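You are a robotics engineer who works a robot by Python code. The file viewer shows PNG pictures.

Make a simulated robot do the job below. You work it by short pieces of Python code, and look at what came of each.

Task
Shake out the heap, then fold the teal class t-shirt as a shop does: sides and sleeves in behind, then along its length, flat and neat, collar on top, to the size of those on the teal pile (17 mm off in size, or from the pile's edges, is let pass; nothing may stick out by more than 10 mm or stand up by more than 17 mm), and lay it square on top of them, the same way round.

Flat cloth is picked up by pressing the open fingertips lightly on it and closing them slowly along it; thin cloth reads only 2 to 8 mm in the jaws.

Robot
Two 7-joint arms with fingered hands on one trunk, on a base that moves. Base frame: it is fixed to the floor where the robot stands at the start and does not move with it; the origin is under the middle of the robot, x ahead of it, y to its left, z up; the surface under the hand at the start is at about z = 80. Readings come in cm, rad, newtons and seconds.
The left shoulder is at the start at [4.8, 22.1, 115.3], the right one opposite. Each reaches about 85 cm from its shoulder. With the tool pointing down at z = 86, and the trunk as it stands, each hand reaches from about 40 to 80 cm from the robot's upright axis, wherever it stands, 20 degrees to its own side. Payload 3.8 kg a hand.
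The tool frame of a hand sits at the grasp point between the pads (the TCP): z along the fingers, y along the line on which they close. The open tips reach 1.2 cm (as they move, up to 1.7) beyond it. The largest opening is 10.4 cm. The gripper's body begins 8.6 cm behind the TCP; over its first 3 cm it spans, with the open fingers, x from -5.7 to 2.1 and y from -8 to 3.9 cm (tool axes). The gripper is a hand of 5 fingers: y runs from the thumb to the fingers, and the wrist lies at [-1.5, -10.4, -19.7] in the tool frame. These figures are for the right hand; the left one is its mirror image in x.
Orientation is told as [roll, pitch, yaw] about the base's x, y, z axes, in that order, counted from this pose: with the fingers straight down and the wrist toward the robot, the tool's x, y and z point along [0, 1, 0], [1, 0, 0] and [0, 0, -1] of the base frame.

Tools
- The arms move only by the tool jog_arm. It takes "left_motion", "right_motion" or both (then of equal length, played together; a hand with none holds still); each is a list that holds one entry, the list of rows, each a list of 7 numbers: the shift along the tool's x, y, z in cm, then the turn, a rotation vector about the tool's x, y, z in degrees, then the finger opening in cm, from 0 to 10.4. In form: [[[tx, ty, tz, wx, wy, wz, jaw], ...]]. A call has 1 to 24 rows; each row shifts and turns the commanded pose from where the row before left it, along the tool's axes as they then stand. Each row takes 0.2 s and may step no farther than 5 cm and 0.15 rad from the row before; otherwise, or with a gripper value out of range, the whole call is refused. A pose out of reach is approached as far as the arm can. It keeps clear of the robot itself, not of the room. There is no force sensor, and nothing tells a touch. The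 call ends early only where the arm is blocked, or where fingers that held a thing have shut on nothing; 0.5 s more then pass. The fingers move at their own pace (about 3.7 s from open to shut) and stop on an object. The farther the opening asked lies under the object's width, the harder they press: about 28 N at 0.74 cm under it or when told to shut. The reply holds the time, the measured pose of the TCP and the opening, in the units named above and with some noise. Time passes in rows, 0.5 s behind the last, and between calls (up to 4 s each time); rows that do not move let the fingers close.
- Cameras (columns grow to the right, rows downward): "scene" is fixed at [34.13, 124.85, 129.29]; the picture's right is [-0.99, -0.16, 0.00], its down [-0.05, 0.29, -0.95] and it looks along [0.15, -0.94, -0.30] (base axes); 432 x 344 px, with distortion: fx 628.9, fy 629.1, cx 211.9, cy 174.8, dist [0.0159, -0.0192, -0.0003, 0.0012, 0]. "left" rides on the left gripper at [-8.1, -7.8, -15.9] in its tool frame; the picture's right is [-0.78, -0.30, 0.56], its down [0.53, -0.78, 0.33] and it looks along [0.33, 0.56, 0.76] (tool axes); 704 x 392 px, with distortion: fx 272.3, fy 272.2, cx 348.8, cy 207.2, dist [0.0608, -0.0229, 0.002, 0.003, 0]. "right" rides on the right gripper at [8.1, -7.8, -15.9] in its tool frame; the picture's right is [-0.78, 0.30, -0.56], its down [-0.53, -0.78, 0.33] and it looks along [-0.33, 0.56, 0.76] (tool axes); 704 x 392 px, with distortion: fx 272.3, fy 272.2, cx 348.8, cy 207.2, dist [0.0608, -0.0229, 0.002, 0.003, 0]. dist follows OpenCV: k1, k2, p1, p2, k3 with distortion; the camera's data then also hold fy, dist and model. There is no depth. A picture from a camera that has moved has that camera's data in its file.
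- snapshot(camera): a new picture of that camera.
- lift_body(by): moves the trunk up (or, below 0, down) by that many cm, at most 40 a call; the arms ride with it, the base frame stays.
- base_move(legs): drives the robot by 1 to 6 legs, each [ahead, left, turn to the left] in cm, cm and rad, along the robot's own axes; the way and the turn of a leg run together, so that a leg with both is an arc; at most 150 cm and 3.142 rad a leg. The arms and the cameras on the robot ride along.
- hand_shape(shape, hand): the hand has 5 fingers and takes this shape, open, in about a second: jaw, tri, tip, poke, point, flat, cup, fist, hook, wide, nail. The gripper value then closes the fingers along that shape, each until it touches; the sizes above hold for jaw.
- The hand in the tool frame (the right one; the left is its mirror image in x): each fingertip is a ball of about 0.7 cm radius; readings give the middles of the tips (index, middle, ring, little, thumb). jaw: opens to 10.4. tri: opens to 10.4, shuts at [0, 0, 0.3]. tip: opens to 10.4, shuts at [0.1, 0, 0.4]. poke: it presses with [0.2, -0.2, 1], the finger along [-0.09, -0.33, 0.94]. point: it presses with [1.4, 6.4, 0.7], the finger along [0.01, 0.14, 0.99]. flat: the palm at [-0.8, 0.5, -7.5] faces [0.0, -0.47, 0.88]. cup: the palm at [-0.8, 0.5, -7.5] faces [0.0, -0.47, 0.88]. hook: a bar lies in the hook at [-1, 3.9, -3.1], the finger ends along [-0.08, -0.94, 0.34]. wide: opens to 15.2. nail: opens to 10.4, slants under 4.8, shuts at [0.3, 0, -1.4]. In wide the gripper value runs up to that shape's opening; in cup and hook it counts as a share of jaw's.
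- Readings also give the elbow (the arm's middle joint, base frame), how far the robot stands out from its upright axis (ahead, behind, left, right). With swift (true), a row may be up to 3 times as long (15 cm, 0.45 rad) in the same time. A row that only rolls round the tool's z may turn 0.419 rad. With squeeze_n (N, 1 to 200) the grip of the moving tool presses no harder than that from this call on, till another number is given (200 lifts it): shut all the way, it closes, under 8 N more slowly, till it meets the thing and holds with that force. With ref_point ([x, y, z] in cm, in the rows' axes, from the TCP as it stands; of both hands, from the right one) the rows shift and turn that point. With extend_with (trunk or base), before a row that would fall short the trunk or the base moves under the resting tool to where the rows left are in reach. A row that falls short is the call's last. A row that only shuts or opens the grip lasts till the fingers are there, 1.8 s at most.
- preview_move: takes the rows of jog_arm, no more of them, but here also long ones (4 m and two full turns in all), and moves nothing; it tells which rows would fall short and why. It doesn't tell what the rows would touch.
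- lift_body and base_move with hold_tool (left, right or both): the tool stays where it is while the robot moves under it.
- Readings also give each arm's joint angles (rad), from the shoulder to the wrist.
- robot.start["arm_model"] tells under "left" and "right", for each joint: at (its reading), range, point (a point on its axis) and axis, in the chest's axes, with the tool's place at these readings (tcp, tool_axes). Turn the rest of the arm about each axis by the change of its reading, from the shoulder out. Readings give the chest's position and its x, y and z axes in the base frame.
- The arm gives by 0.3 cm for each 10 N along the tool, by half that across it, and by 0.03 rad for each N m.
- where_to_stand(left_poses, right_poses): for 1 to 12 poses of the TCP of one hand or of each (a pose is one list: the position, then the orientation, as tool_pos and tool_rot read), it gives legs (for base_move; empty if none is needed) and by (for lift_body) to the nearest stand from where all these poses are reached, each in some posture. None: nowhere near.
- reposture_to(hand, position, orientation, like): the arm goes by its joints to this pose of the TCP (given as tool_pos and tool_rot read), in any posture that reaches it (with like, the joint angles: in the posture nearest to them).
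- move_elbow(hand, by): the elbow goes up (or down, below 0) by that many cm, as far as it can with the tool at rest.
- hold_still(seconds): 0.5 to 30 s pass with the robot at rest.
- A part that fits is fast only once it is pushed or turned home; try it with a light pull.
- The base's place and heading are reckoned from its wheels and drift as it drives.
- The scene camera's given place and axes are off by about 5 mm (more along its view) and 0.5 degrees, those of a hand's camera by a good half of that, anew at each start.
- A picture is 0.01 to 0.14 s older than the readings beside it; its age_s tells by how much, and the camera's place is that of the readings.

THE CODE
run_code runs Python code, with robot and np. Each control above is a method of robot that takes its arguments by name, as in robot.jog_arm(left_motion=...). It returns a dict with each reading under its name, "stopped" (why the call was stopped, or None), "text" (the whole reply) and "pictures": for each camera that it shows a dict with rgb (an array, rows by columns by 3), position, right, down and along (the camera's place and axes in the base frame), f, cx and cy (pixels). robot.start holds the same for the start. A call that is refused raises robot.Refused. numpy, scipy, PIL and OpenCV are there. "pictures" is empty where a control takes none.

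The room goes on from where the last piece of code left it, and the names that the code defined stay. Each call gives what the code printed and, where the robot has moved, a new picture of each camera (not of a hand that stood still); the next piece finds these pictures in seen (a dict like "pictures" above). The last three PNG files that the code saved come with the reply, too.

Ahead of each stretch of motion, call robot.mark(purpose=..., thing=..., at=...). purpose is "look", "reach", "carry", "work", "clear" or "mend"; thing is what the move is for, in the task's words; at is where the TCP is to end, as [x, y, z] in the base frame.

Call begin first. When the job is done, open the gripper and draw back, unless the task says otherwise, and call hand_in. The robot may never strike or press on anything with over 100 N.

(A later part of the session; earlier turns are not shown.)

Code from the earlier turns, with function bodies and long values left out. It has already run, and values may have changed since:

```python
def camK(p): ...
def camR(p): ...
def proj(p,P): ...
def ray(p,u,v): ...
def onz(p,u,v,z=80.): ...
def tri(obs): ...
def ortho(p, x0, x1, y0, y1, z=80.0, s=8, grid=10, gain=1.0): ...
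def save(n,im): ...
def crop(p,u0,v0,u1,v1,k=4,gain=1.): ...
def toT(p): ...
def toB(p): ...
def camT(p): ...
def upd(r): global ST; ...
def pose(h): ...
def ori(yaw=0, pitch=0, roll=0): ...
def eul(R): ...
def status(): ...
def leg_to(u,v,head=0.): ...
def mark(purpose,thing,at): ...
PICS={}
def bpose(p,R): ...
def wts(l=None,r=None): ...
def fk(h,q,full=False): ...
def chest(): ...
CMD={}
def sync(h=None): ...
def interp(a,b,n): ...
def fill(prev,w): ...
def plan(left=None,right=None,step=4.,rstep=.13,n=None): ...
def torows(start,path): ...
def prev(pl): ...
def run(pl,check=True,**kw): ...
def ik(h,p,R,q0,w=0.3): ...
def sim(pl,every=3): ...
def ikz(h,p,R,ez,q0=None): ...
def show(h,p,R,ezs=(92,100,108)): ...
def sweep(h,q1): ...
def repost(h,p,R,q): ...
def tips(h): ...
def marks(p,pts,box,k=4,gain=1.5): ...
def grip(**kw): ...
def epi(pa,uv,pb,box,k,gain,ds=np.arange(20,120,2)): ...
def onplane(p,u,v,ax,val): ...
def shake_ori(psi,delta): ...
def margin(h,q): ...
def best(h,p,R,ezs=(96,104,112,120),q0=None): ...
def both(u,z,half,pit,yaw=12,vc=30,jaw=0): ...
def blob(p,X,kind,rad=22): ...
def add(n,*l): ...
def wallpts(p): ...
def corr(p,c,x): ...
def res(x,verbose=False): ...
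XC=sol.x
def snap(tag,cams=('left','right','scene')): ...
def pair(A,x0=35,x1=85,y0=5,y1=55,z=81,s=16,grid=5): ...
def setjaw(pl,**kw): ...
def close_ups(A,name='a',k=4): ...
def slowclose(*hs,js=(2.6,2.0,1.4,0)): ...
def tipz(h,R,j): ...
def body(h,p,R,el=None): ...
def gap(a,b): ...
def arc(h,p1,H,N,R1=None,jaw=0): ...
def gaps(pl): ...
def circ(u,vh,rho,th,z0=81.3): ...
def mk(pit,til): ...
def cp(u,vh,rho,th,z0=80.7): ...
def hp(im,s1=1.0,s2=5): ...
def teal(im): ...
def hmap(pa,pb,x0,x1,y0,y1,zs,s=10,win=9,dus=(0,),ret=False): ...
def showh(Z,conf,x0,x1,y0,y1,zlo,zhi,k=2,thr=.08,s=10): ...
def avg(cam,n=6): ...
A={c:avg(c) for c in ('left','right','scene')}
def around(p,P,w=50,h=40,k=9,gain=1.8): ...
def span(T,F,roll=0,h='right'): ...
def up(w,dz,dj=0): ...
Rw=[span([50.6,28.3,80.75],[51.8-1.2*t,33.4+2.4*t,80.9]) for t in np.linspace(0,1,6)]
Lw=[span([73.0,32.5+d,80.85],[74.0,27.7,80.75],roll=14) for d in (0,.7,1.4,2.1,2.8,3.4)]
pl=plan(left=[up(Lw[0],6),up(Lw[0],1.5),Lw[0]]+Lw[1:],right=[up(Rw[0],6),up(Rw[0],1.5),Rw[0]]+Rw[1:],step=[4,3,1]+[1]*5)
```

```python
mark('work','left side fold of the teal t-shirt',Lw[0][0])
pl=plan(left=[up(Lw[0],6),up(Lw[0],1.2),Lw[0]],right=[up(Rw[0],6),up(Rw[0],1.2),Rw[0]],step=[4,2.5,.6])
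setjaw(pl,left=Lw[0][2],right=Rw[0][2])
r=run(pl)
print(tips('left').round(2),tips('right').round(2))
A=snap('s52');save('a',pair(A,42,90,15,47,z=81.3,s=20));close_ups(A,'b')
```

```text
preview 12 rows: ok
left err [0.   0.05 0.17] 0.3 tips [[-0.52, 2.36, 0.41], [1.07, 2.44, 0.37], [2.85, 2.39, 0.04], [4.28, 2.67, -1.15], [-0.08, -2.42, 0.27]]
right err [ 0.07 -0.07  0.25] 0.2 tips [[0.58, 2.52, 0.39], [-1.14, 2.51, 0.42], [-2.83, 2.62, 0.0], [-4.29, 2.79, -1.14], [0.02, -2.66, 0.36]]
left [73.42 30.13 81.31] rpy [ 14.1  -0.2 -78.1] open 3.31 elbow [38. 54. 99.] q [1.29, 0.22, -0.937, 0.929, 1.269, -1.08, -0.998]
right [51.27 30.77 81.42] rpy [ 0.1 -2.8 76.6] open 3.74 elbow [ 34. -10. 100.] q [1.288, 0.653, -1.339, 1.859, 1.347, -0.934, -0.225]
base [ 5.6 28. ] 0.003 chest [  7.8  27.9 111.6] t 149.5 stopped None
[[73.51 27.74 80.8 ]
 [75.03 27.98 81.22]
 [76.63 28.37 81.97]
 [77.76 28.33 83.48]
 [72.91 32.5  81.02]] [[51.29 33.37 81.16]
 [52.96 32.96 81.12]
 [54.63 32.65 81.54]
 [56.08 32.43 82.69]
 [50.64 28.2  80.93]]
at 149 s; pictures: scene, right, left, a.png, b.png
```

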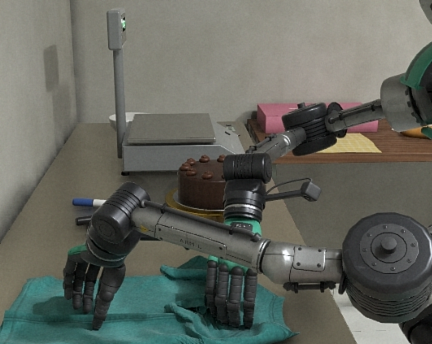

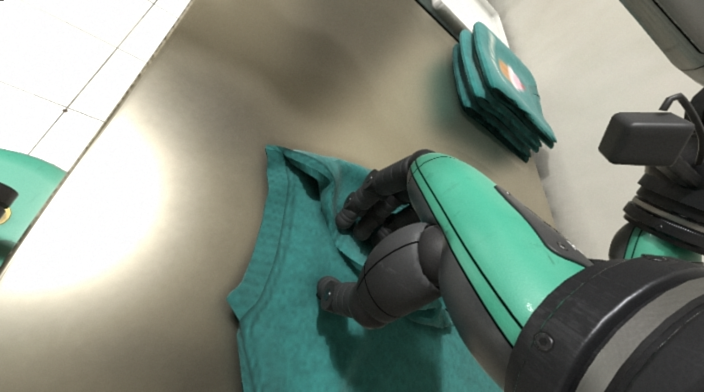

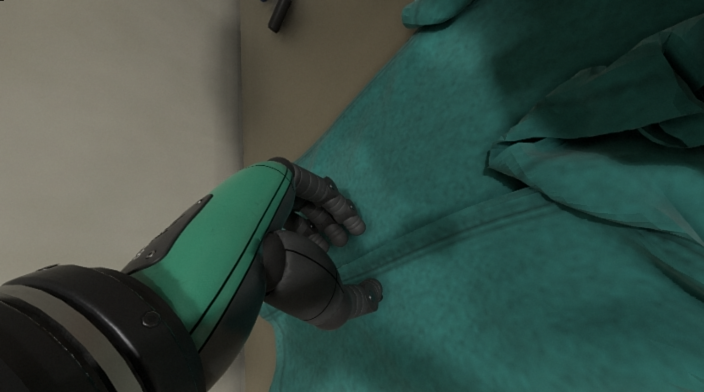

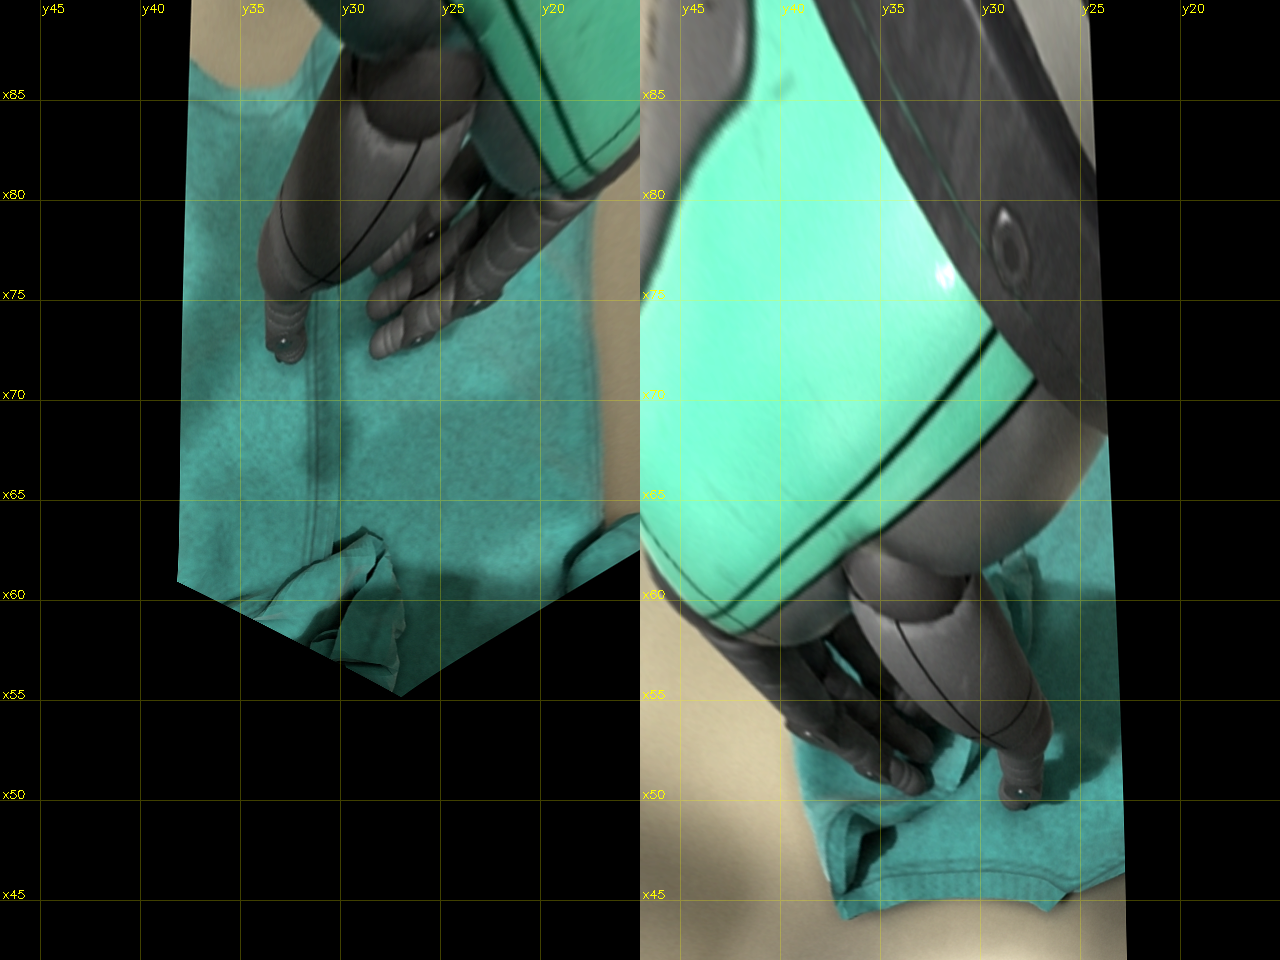

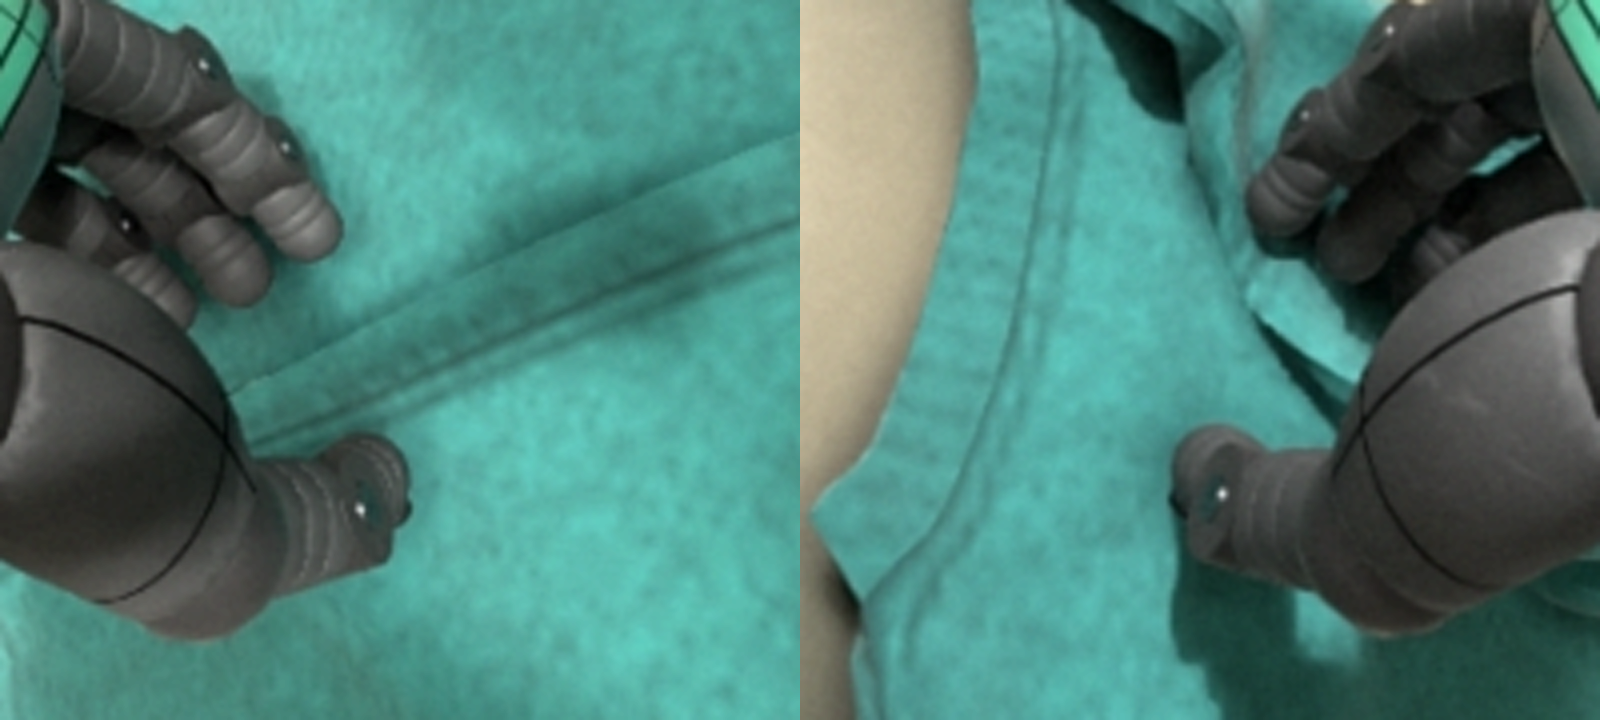

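```python
Ls=[span([73.0,32.5+d,80.85],[74.0,27.7,80.75],roll=14) for d in np.linspace(0,3.2,8)[1:]]
Rs=[span([50.6,28.3,80.7],[51.8-1.2*t,33.4+2.4*t,80.95]) for t in np.linspace(0,1,7)[1:]]
Rs.append(Rs[-1])
r=run({'left':Ls,'right':Rs})
print(tips('left').round(2),tips('right').round(2))
A=snap('s53');save('a',pair(A,42,90,15,47,z=81.3,s=20));close_ups(A,'b')
```

```text
preview 7 rows: ok
left err [ 0.02 -0.    0.16] 0.4 tips [[-0.57, 3.91, 0.39], [1.14, 3.82, 0.39], [2.78, 3.82, 0.07], [4.22, 3.98, -1.18], [0.03, -4.3, 0.3]]
right err [ 0.05 -0.03  0.24] 0.4 tips [[0.52, 3.63, 0.4], [-1.09, 3.59, 0.29], [-2.86, 3.57, -0.05], [-4.25, 3.81, -1.17], [0.04, -4.12, 0.26]]
left [73.44 31.69 81.3 ] rpy [ 14.3  -0.2 -82.6] open 6.53 elbow [ 38.  55. 100.] q [1.293, 0.232, -0.909, 0.892, 1.326, -1.126, -1.138]
right [50.65 32.   81.41] rpy [-0.3 -2.5 89.9] open 6.12 elbow [ 35.  -8. 100.] q [1.297, 0.579, -1.325, 1.761, 1.52, -1.007, -0.532]
base [ 5.6 28. ] 0.003 chest [  7.8  27.9 111.6] t 151.4 stopped None
[[73.49 27.75 80.79]
 [75.12 28.05 81.21]
 [76.62 28.25 81.93]
 [77.72 28.24 83.5 ]
 [72.98 35.96 81.  ]] [[50.14 35.65 81.17]
 [51.75 35.6  81.28]
 [53.52 35.56 81.63]
 [54.9  35.75 82.77]
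 [50.6  27.9  80.97]]
at 151 s; pictures: scene, right, left, a.png, b.png
```

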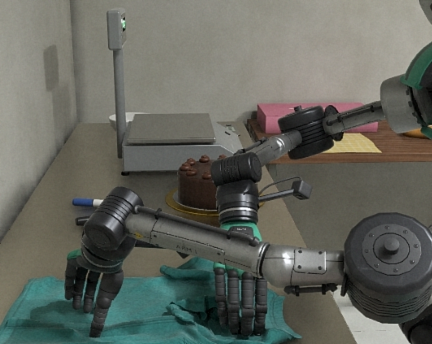

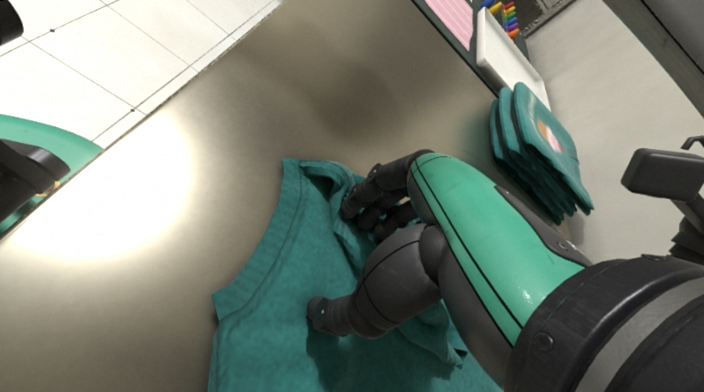

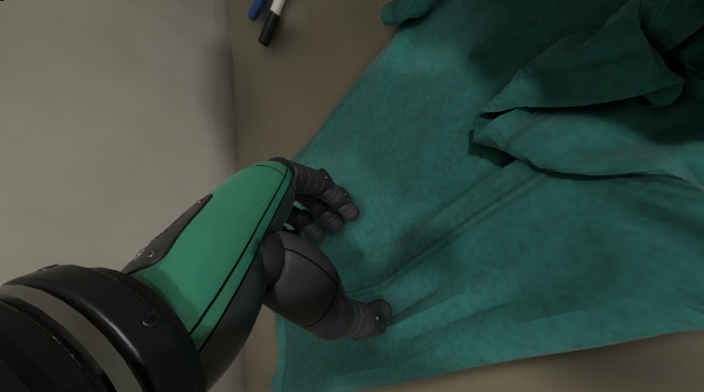

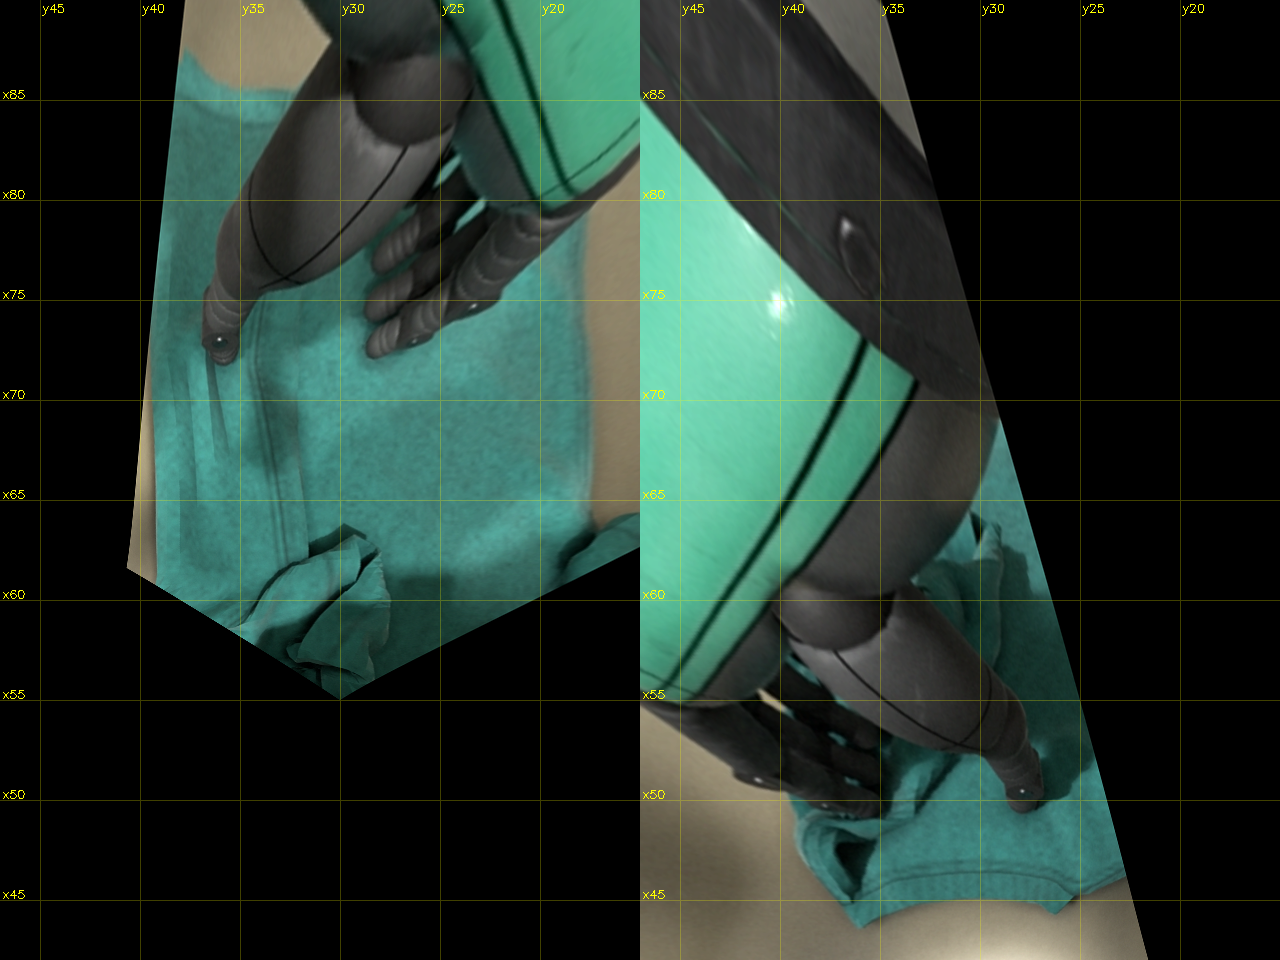

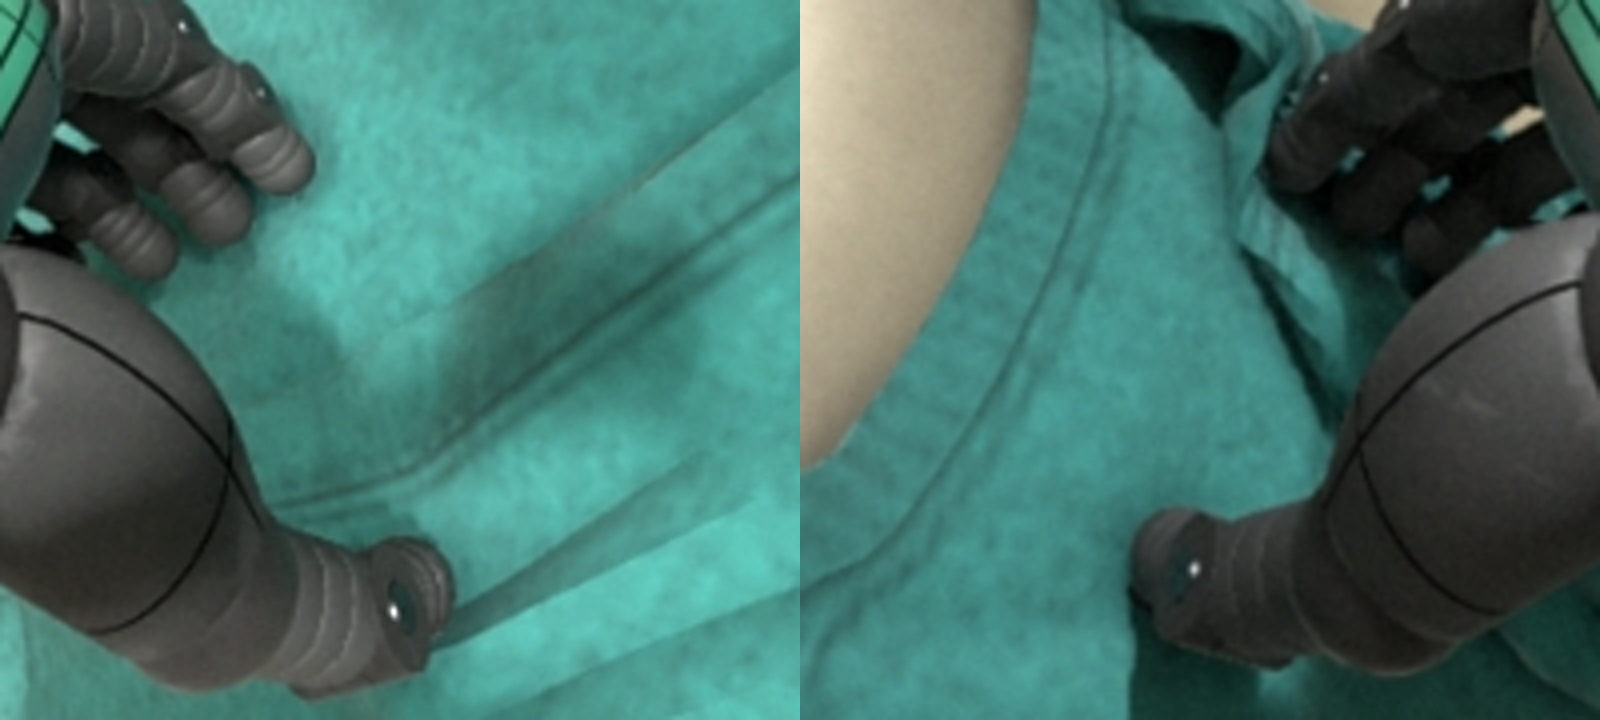

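```python
mark('reach','left sleeve cuff of the teal t-shirt',[58,36,92])
l0,r0=CMD['left'],CMD['right']
pl=plan(left=[up(l0,3),([68,35,92],ori(-72,-3,8),4.5),([60,39,96],ori(-62,-6,0),1.6)],
        right=[up(r0,3),([52,23,93],ori(65,0,0),4.5),([60,9,101],ori(35,0,0),3.4)],step=[1.5,4,4])
gaps(pl);r=run(pl)
A=snap('s54');save('a',pair(A,38,92,2,52,z=81,s=18))
```

```text
gaps [5.2, 5.2, 5.9, 7.8, 9.3, 10.0, 11.4, 13.0, 15.4, 18.7, 22.7]
preview 11 rows: ok
left err [-0.01  0.02  0.06] 0.1 tips [[-0.56, 1.11, 0.22], [1.16, 1.43, 0.28], [2.72, 1.5, 0.07], [4.34, 1.8, -1.2], [-0.11, -0.96, 0.04]]
right err [ 0.06 -0.17 -0.06] 0.2 tips [[0.58, 2.45, 0.42], [-1.03, 2.36, 0.44], [-2.72, 2.53, -0.01], [-4.3, 2.74, -1.25], [0.0, -2.52, 0.29]]
left [59.99 39.02 96.06] rpy [ -0.1  -6.1 -62. ] open 1.97 elbow [ 32.  69. 101.] q [1.173, 0.757, -0.71, 1.77, 1.449, -1.33, -0.312]
right [ 60.06   8.83 100.94] rpy [ 0.2  0.  35. ] open 3.46 elbow [ 29. -18. 110.] q [1.588, 1.054, -1.091, 1.859, 1.477, -1.278, 0.176]
base [ 5.6 28. ] 0.003 chest [  7.8  27.9 111.7] t 154.8 stopped None
at 155 s; pictures: scene, right, left, a.png
```

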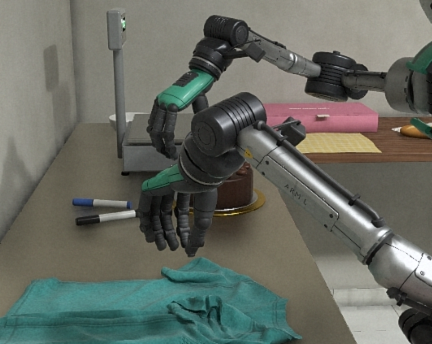

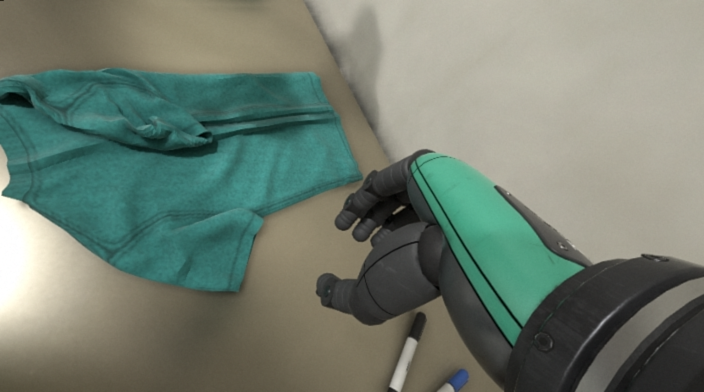

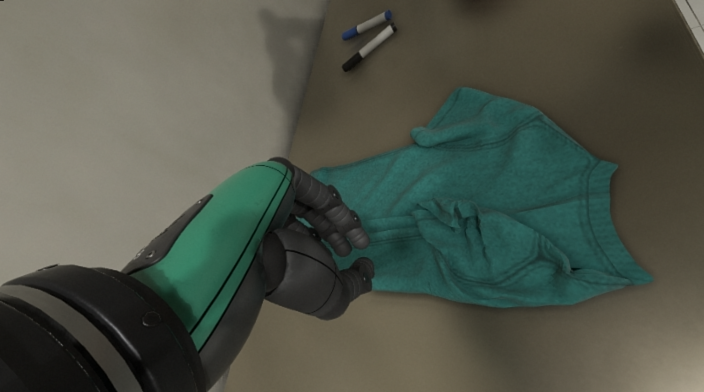

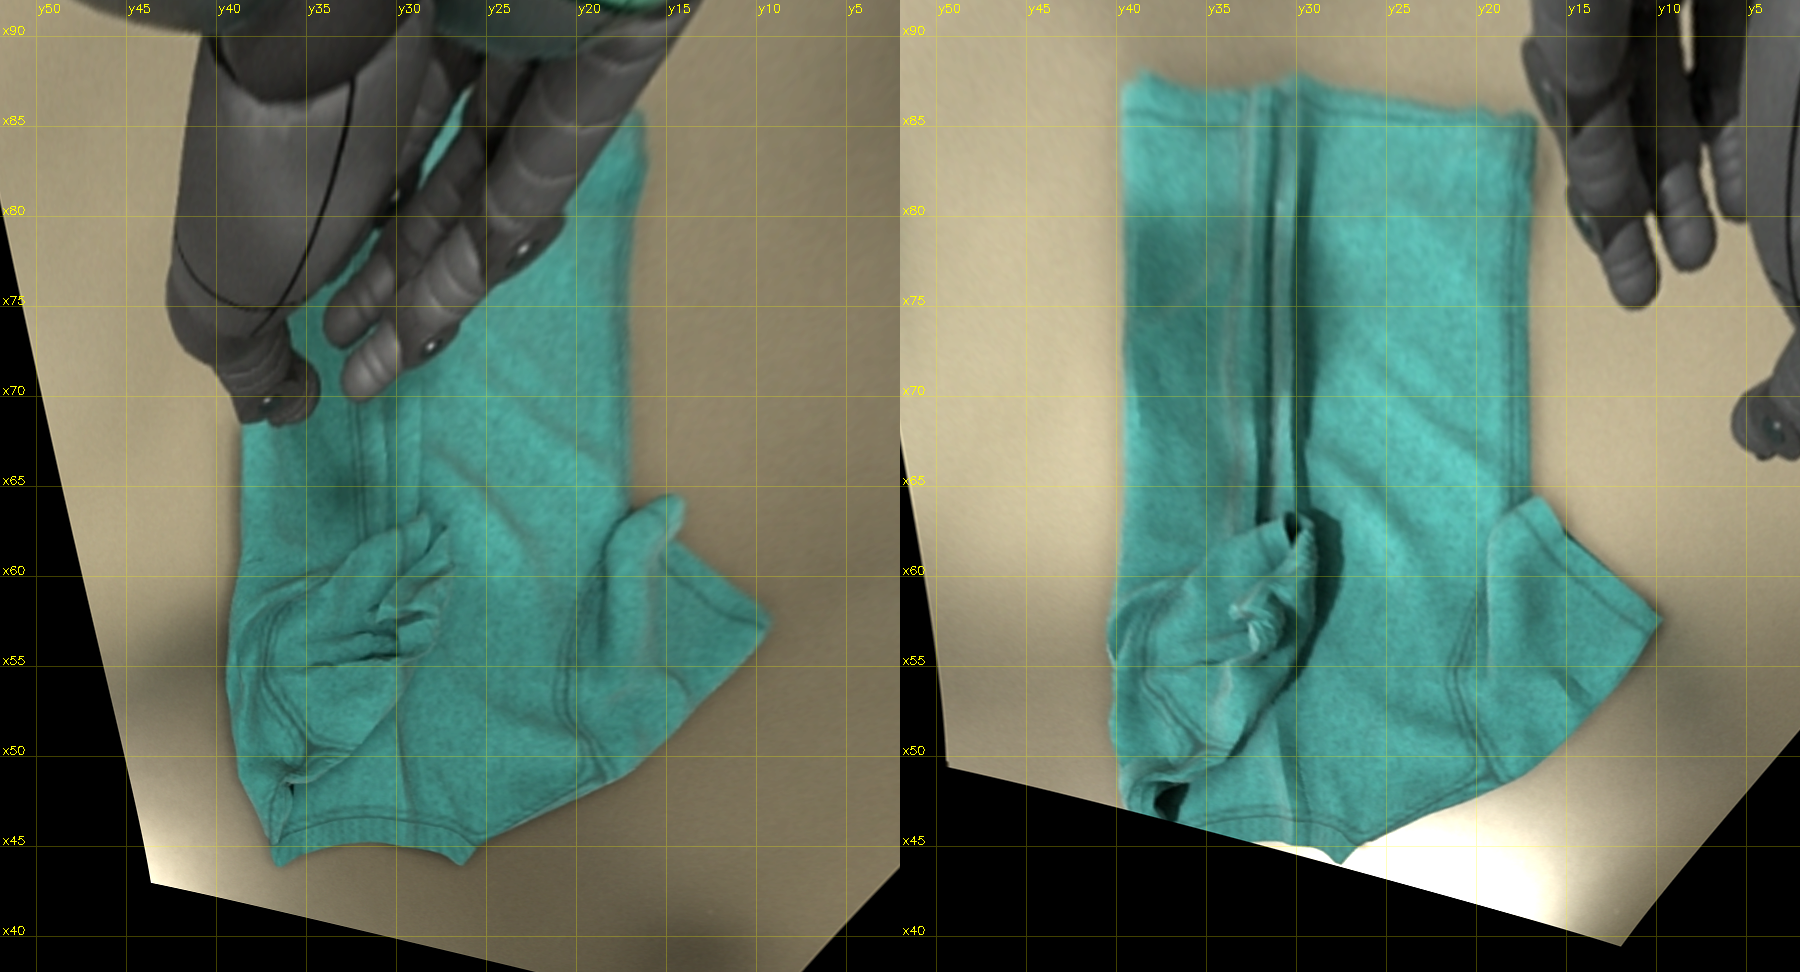

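```python
A={c:avg(c) for c in ('left','right','scene')};PICS['s54']=A
Z,conf,du=hmap(A['left'],A['right'],42,72,8,43,np.arange(79.8,85,.15),dus=(-.3,-.15,0,.15,.3));print(du)
save('a',showh(Z,conf,42,72,8,43,80,84.5,k=3))
save('b',crop(A['right'],0,50,380,310,5,1.6))
save('c',crop(A['scene'],0,240,320,344,6,1.6))
```

```text
0.15
at 155 s; pictures: a.png, b.png, c.png
```

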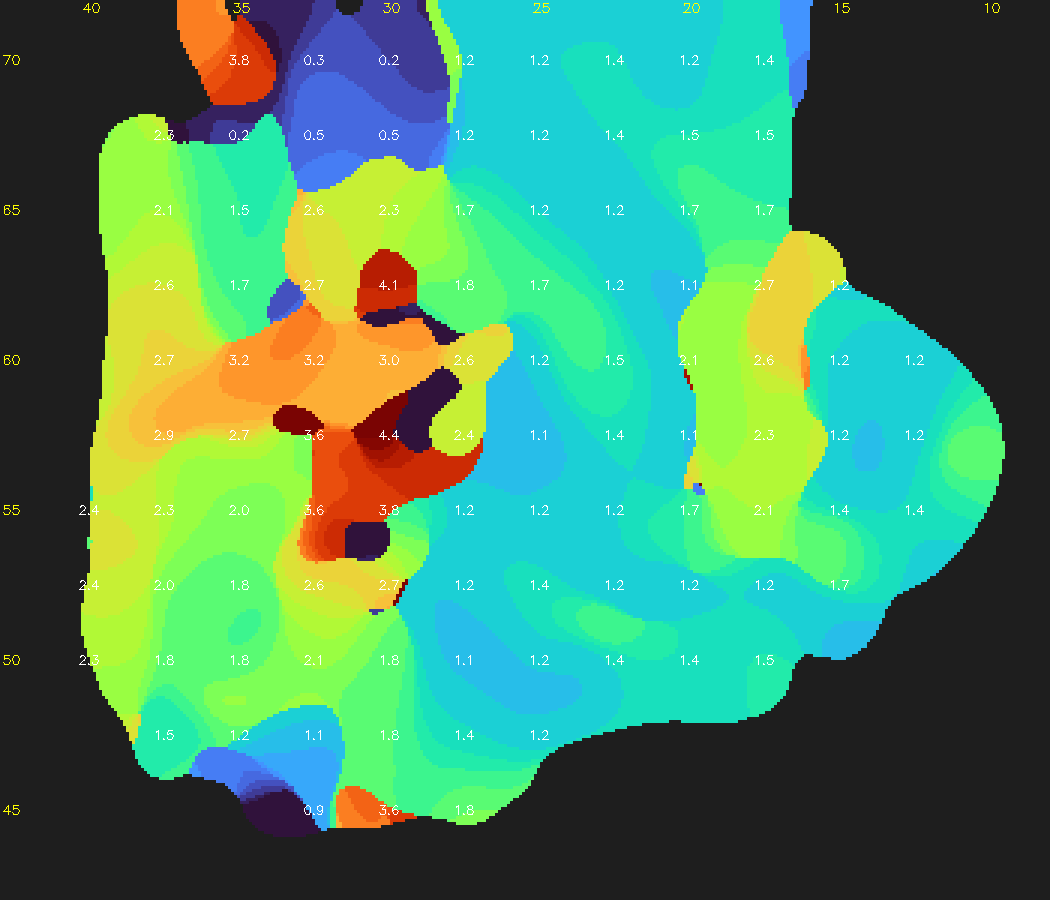

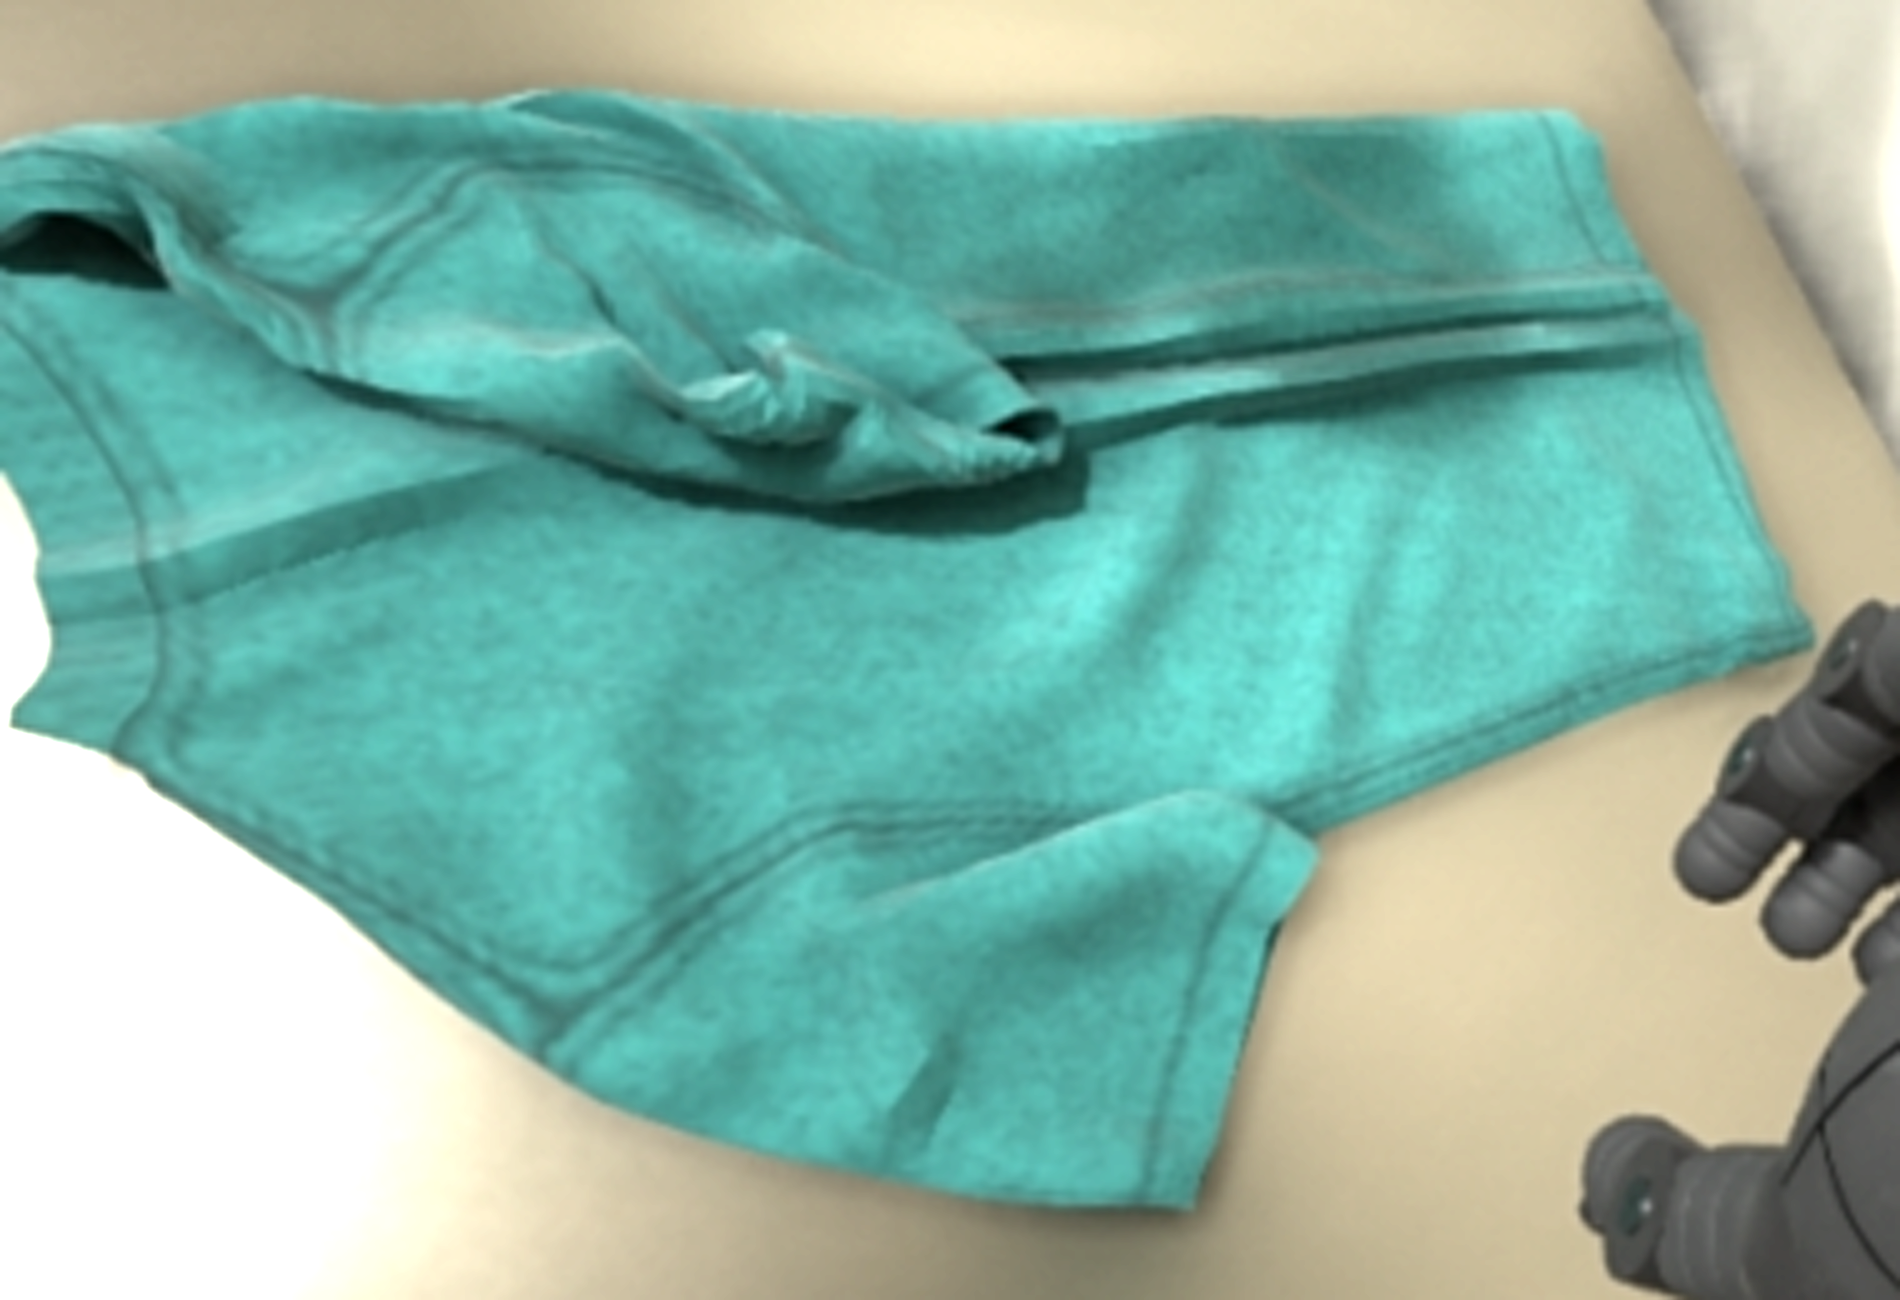

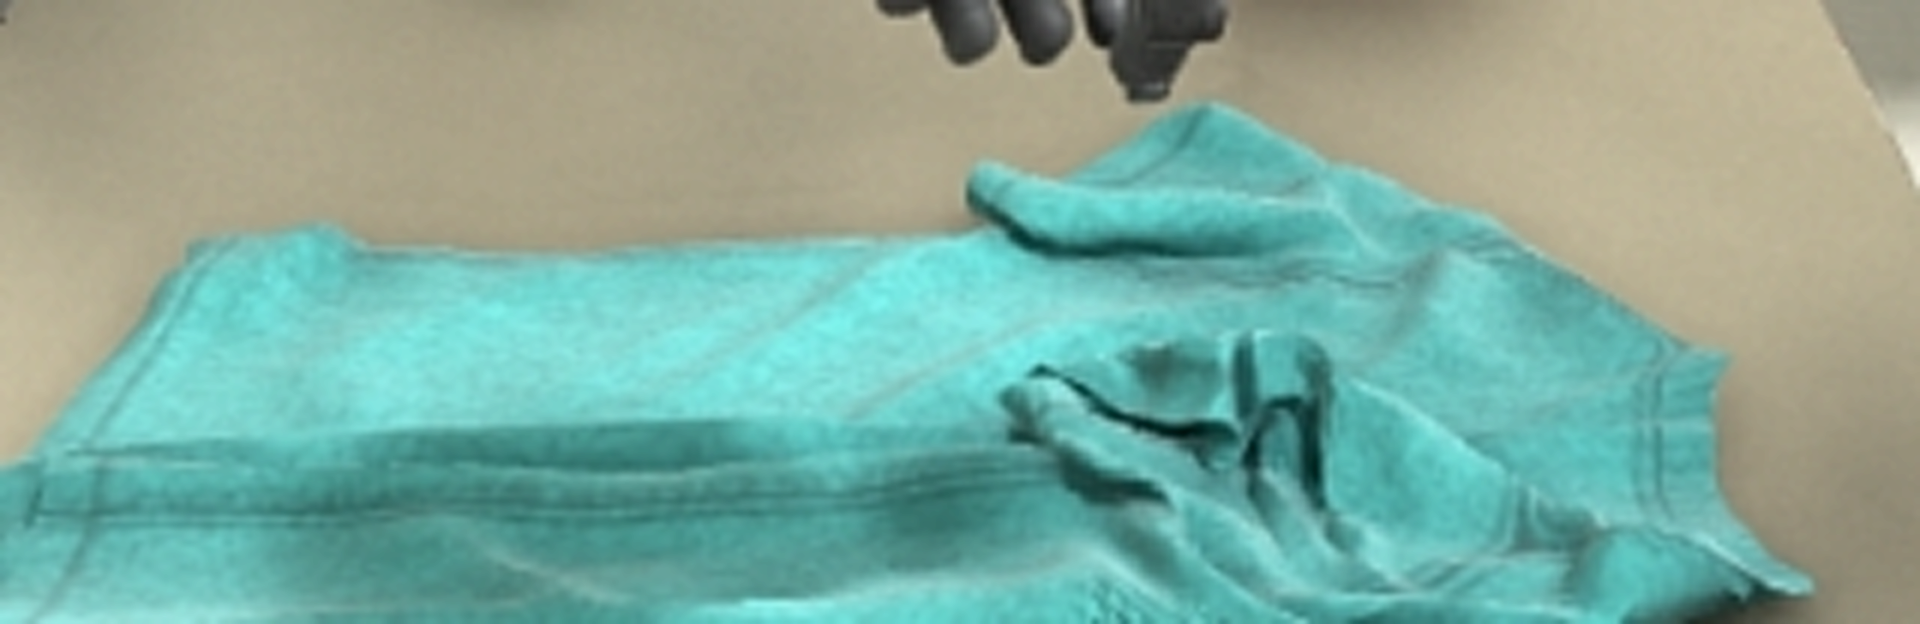

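```python
T=[56.3,36.9,80.95]
Cw=[span(T,[56.8+1.5*t,34.0-8.6*t,81.75]) for t in np.linspace(0,1,18)]
print(Cw[0][0].round(2),eul(Cw[0][1]).round(1),Cw[0][2],Cw[-1][0].round(2),eul(Cw[-1][1]).round(1),Cw[-1][2])
mark('work','left sleeve cuff of the teal t-shirt',Cw[-1][0])
pl=plan(left=[up(Cw[0],5),up(Cw[0],1.2),Cw[0]],step=[3.5,2,.6]);setjaw(pl,left=Cw[0][2])
r=run(pl);print(tips('left').round(2))
A=snap('s55');close_ups(A,'a');save('b',around(A['right'],[57,33,82],70,50,9,1.7))
```

```text
[56.53 35.55 81.68] [  0.  -17.2 -80.2] 1.4995901363953792 [57.3  31.18 81.7 ] [  0.   -4.4 -80.1] 10.149999999999999
preview 8 rows: ok
left err [0.09 0.08 0.17] 0.1 tips [[-0.54, 1.52, 0.41], [1.17, 1.42, 0.41], [2.8, 1.5, -0.06], [4.29, 1.65, -1.14], [0.03, -1.53, 0.33]]
left [56.62 35.63 81.85] rpy [  0.1 -17.2 -80.3] open 1.34 elbow [27. 68. 94.] q [0.82, 0.726, -0.71, 1.686, 1.646, -1.094, -0.918]
right [ 59.96   8.86 100.96] rpy [ 0.1  0.  35.1] open 3.46 elbow [ 28. -18. 110.] q [1.616, 1.061, -1.124, 1.861, 1.487, -1.265, 0.178]
base [ 5.6 28. ] 0.004 chest [  7.8  27.9 111.7] t 156.7 stopped None
[[56.35 33.99 81.91]
 [58.02 34.37 81.88]
 [59.62 34.71 82.36]
 [61.06 35.13 83.43]
 [56.42 36.98 81.08]]
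at 157 s; pictures: scene, left, a.png, b.png
```

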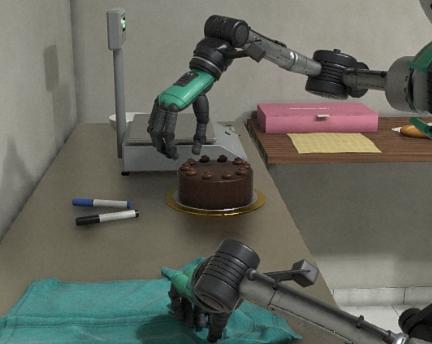

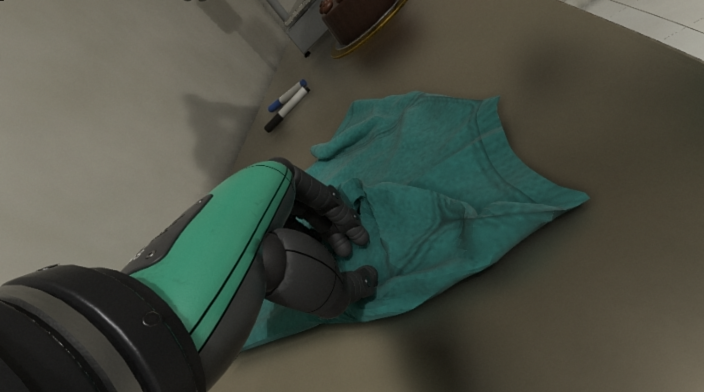

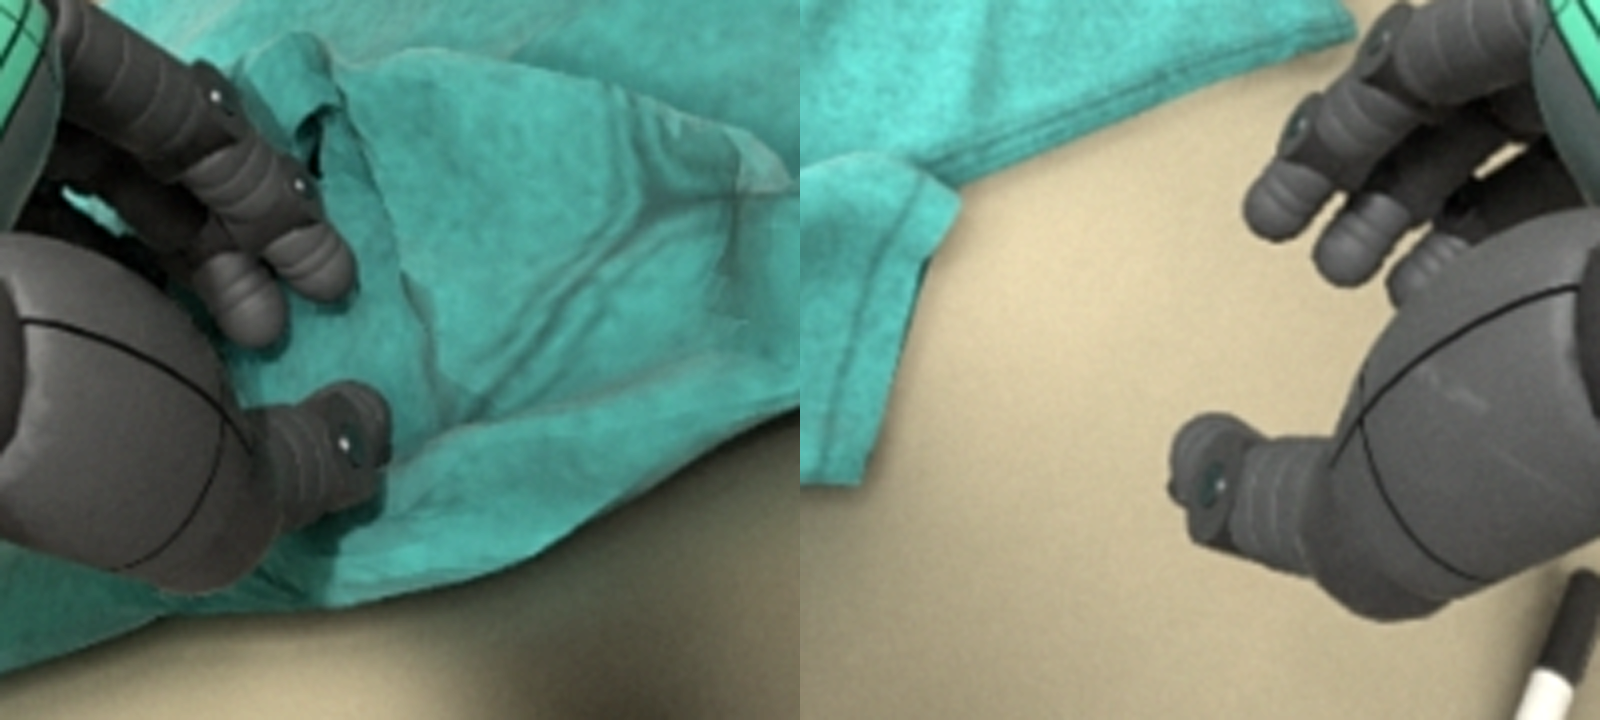

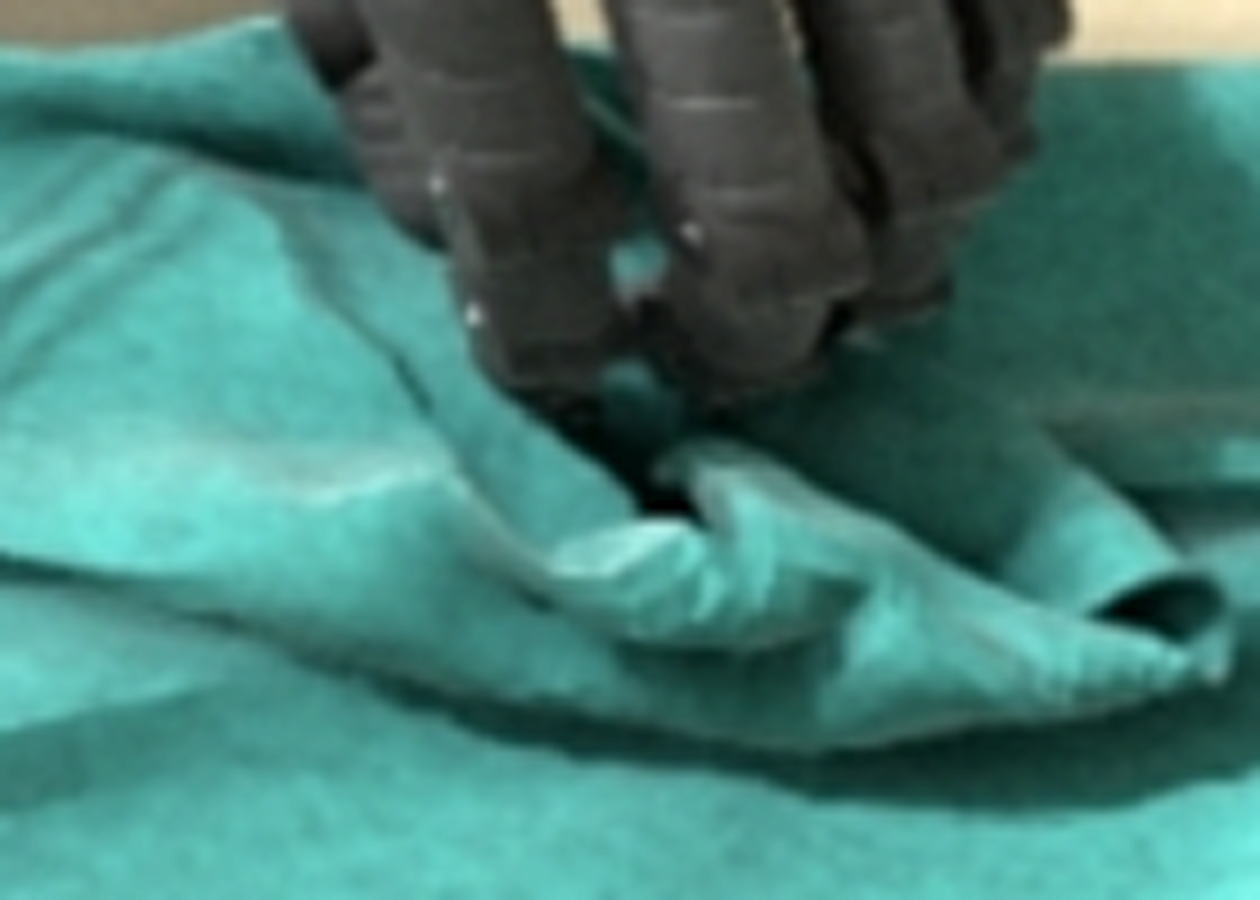

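```python
r=run({'left':Cw[1:10]});print(tips('left').round(2))
A=snap('s56');save('a',crop(A['left'],250,110,480,350,5,1.9));save('b',around(A['right'],[57,30,82],70,50,9,1.7))
```

```text
preview 9 rows: ok
left err [0.07 0.1  0.08] 0.3 tips [[-0.69, 3.7, 0.35], [1.1, 3.7, 0.42], [2.81, 3.68, 0.0], [4.27, 3.77, -1.15], [0.02, -4.24, 0.31]]
left [57.01 33.32 81.78] rpy [  0.3  -6.8 -80.2] open 6.24 elbow [30. 66. 95.] q [0.962, 0.642, -0.834, 1.674, 1.45, -1.185, -0.717]
right [ 59.97   8.85 100.95] rpy [ 0.1  0.  35.1] open 3.46 elbow [ 28. -18. 110.] q [1.616, 1.061, -1.124, 1.861, 1.487, -1.265, 0.178]
base [ 5.6 28. ] 0.004 chest [  7.8  27.9 111.7] t 159.0 stopped None
[[56.96 29.54 81.87]
 [58.73 29.84 81.81]
 [60.4  30.2  82.23]
 [61.82 30.49 83.39]
 [56.32 37.43 80.97]]
at 159 s; pictures: scene, left, a.png, b.png
```

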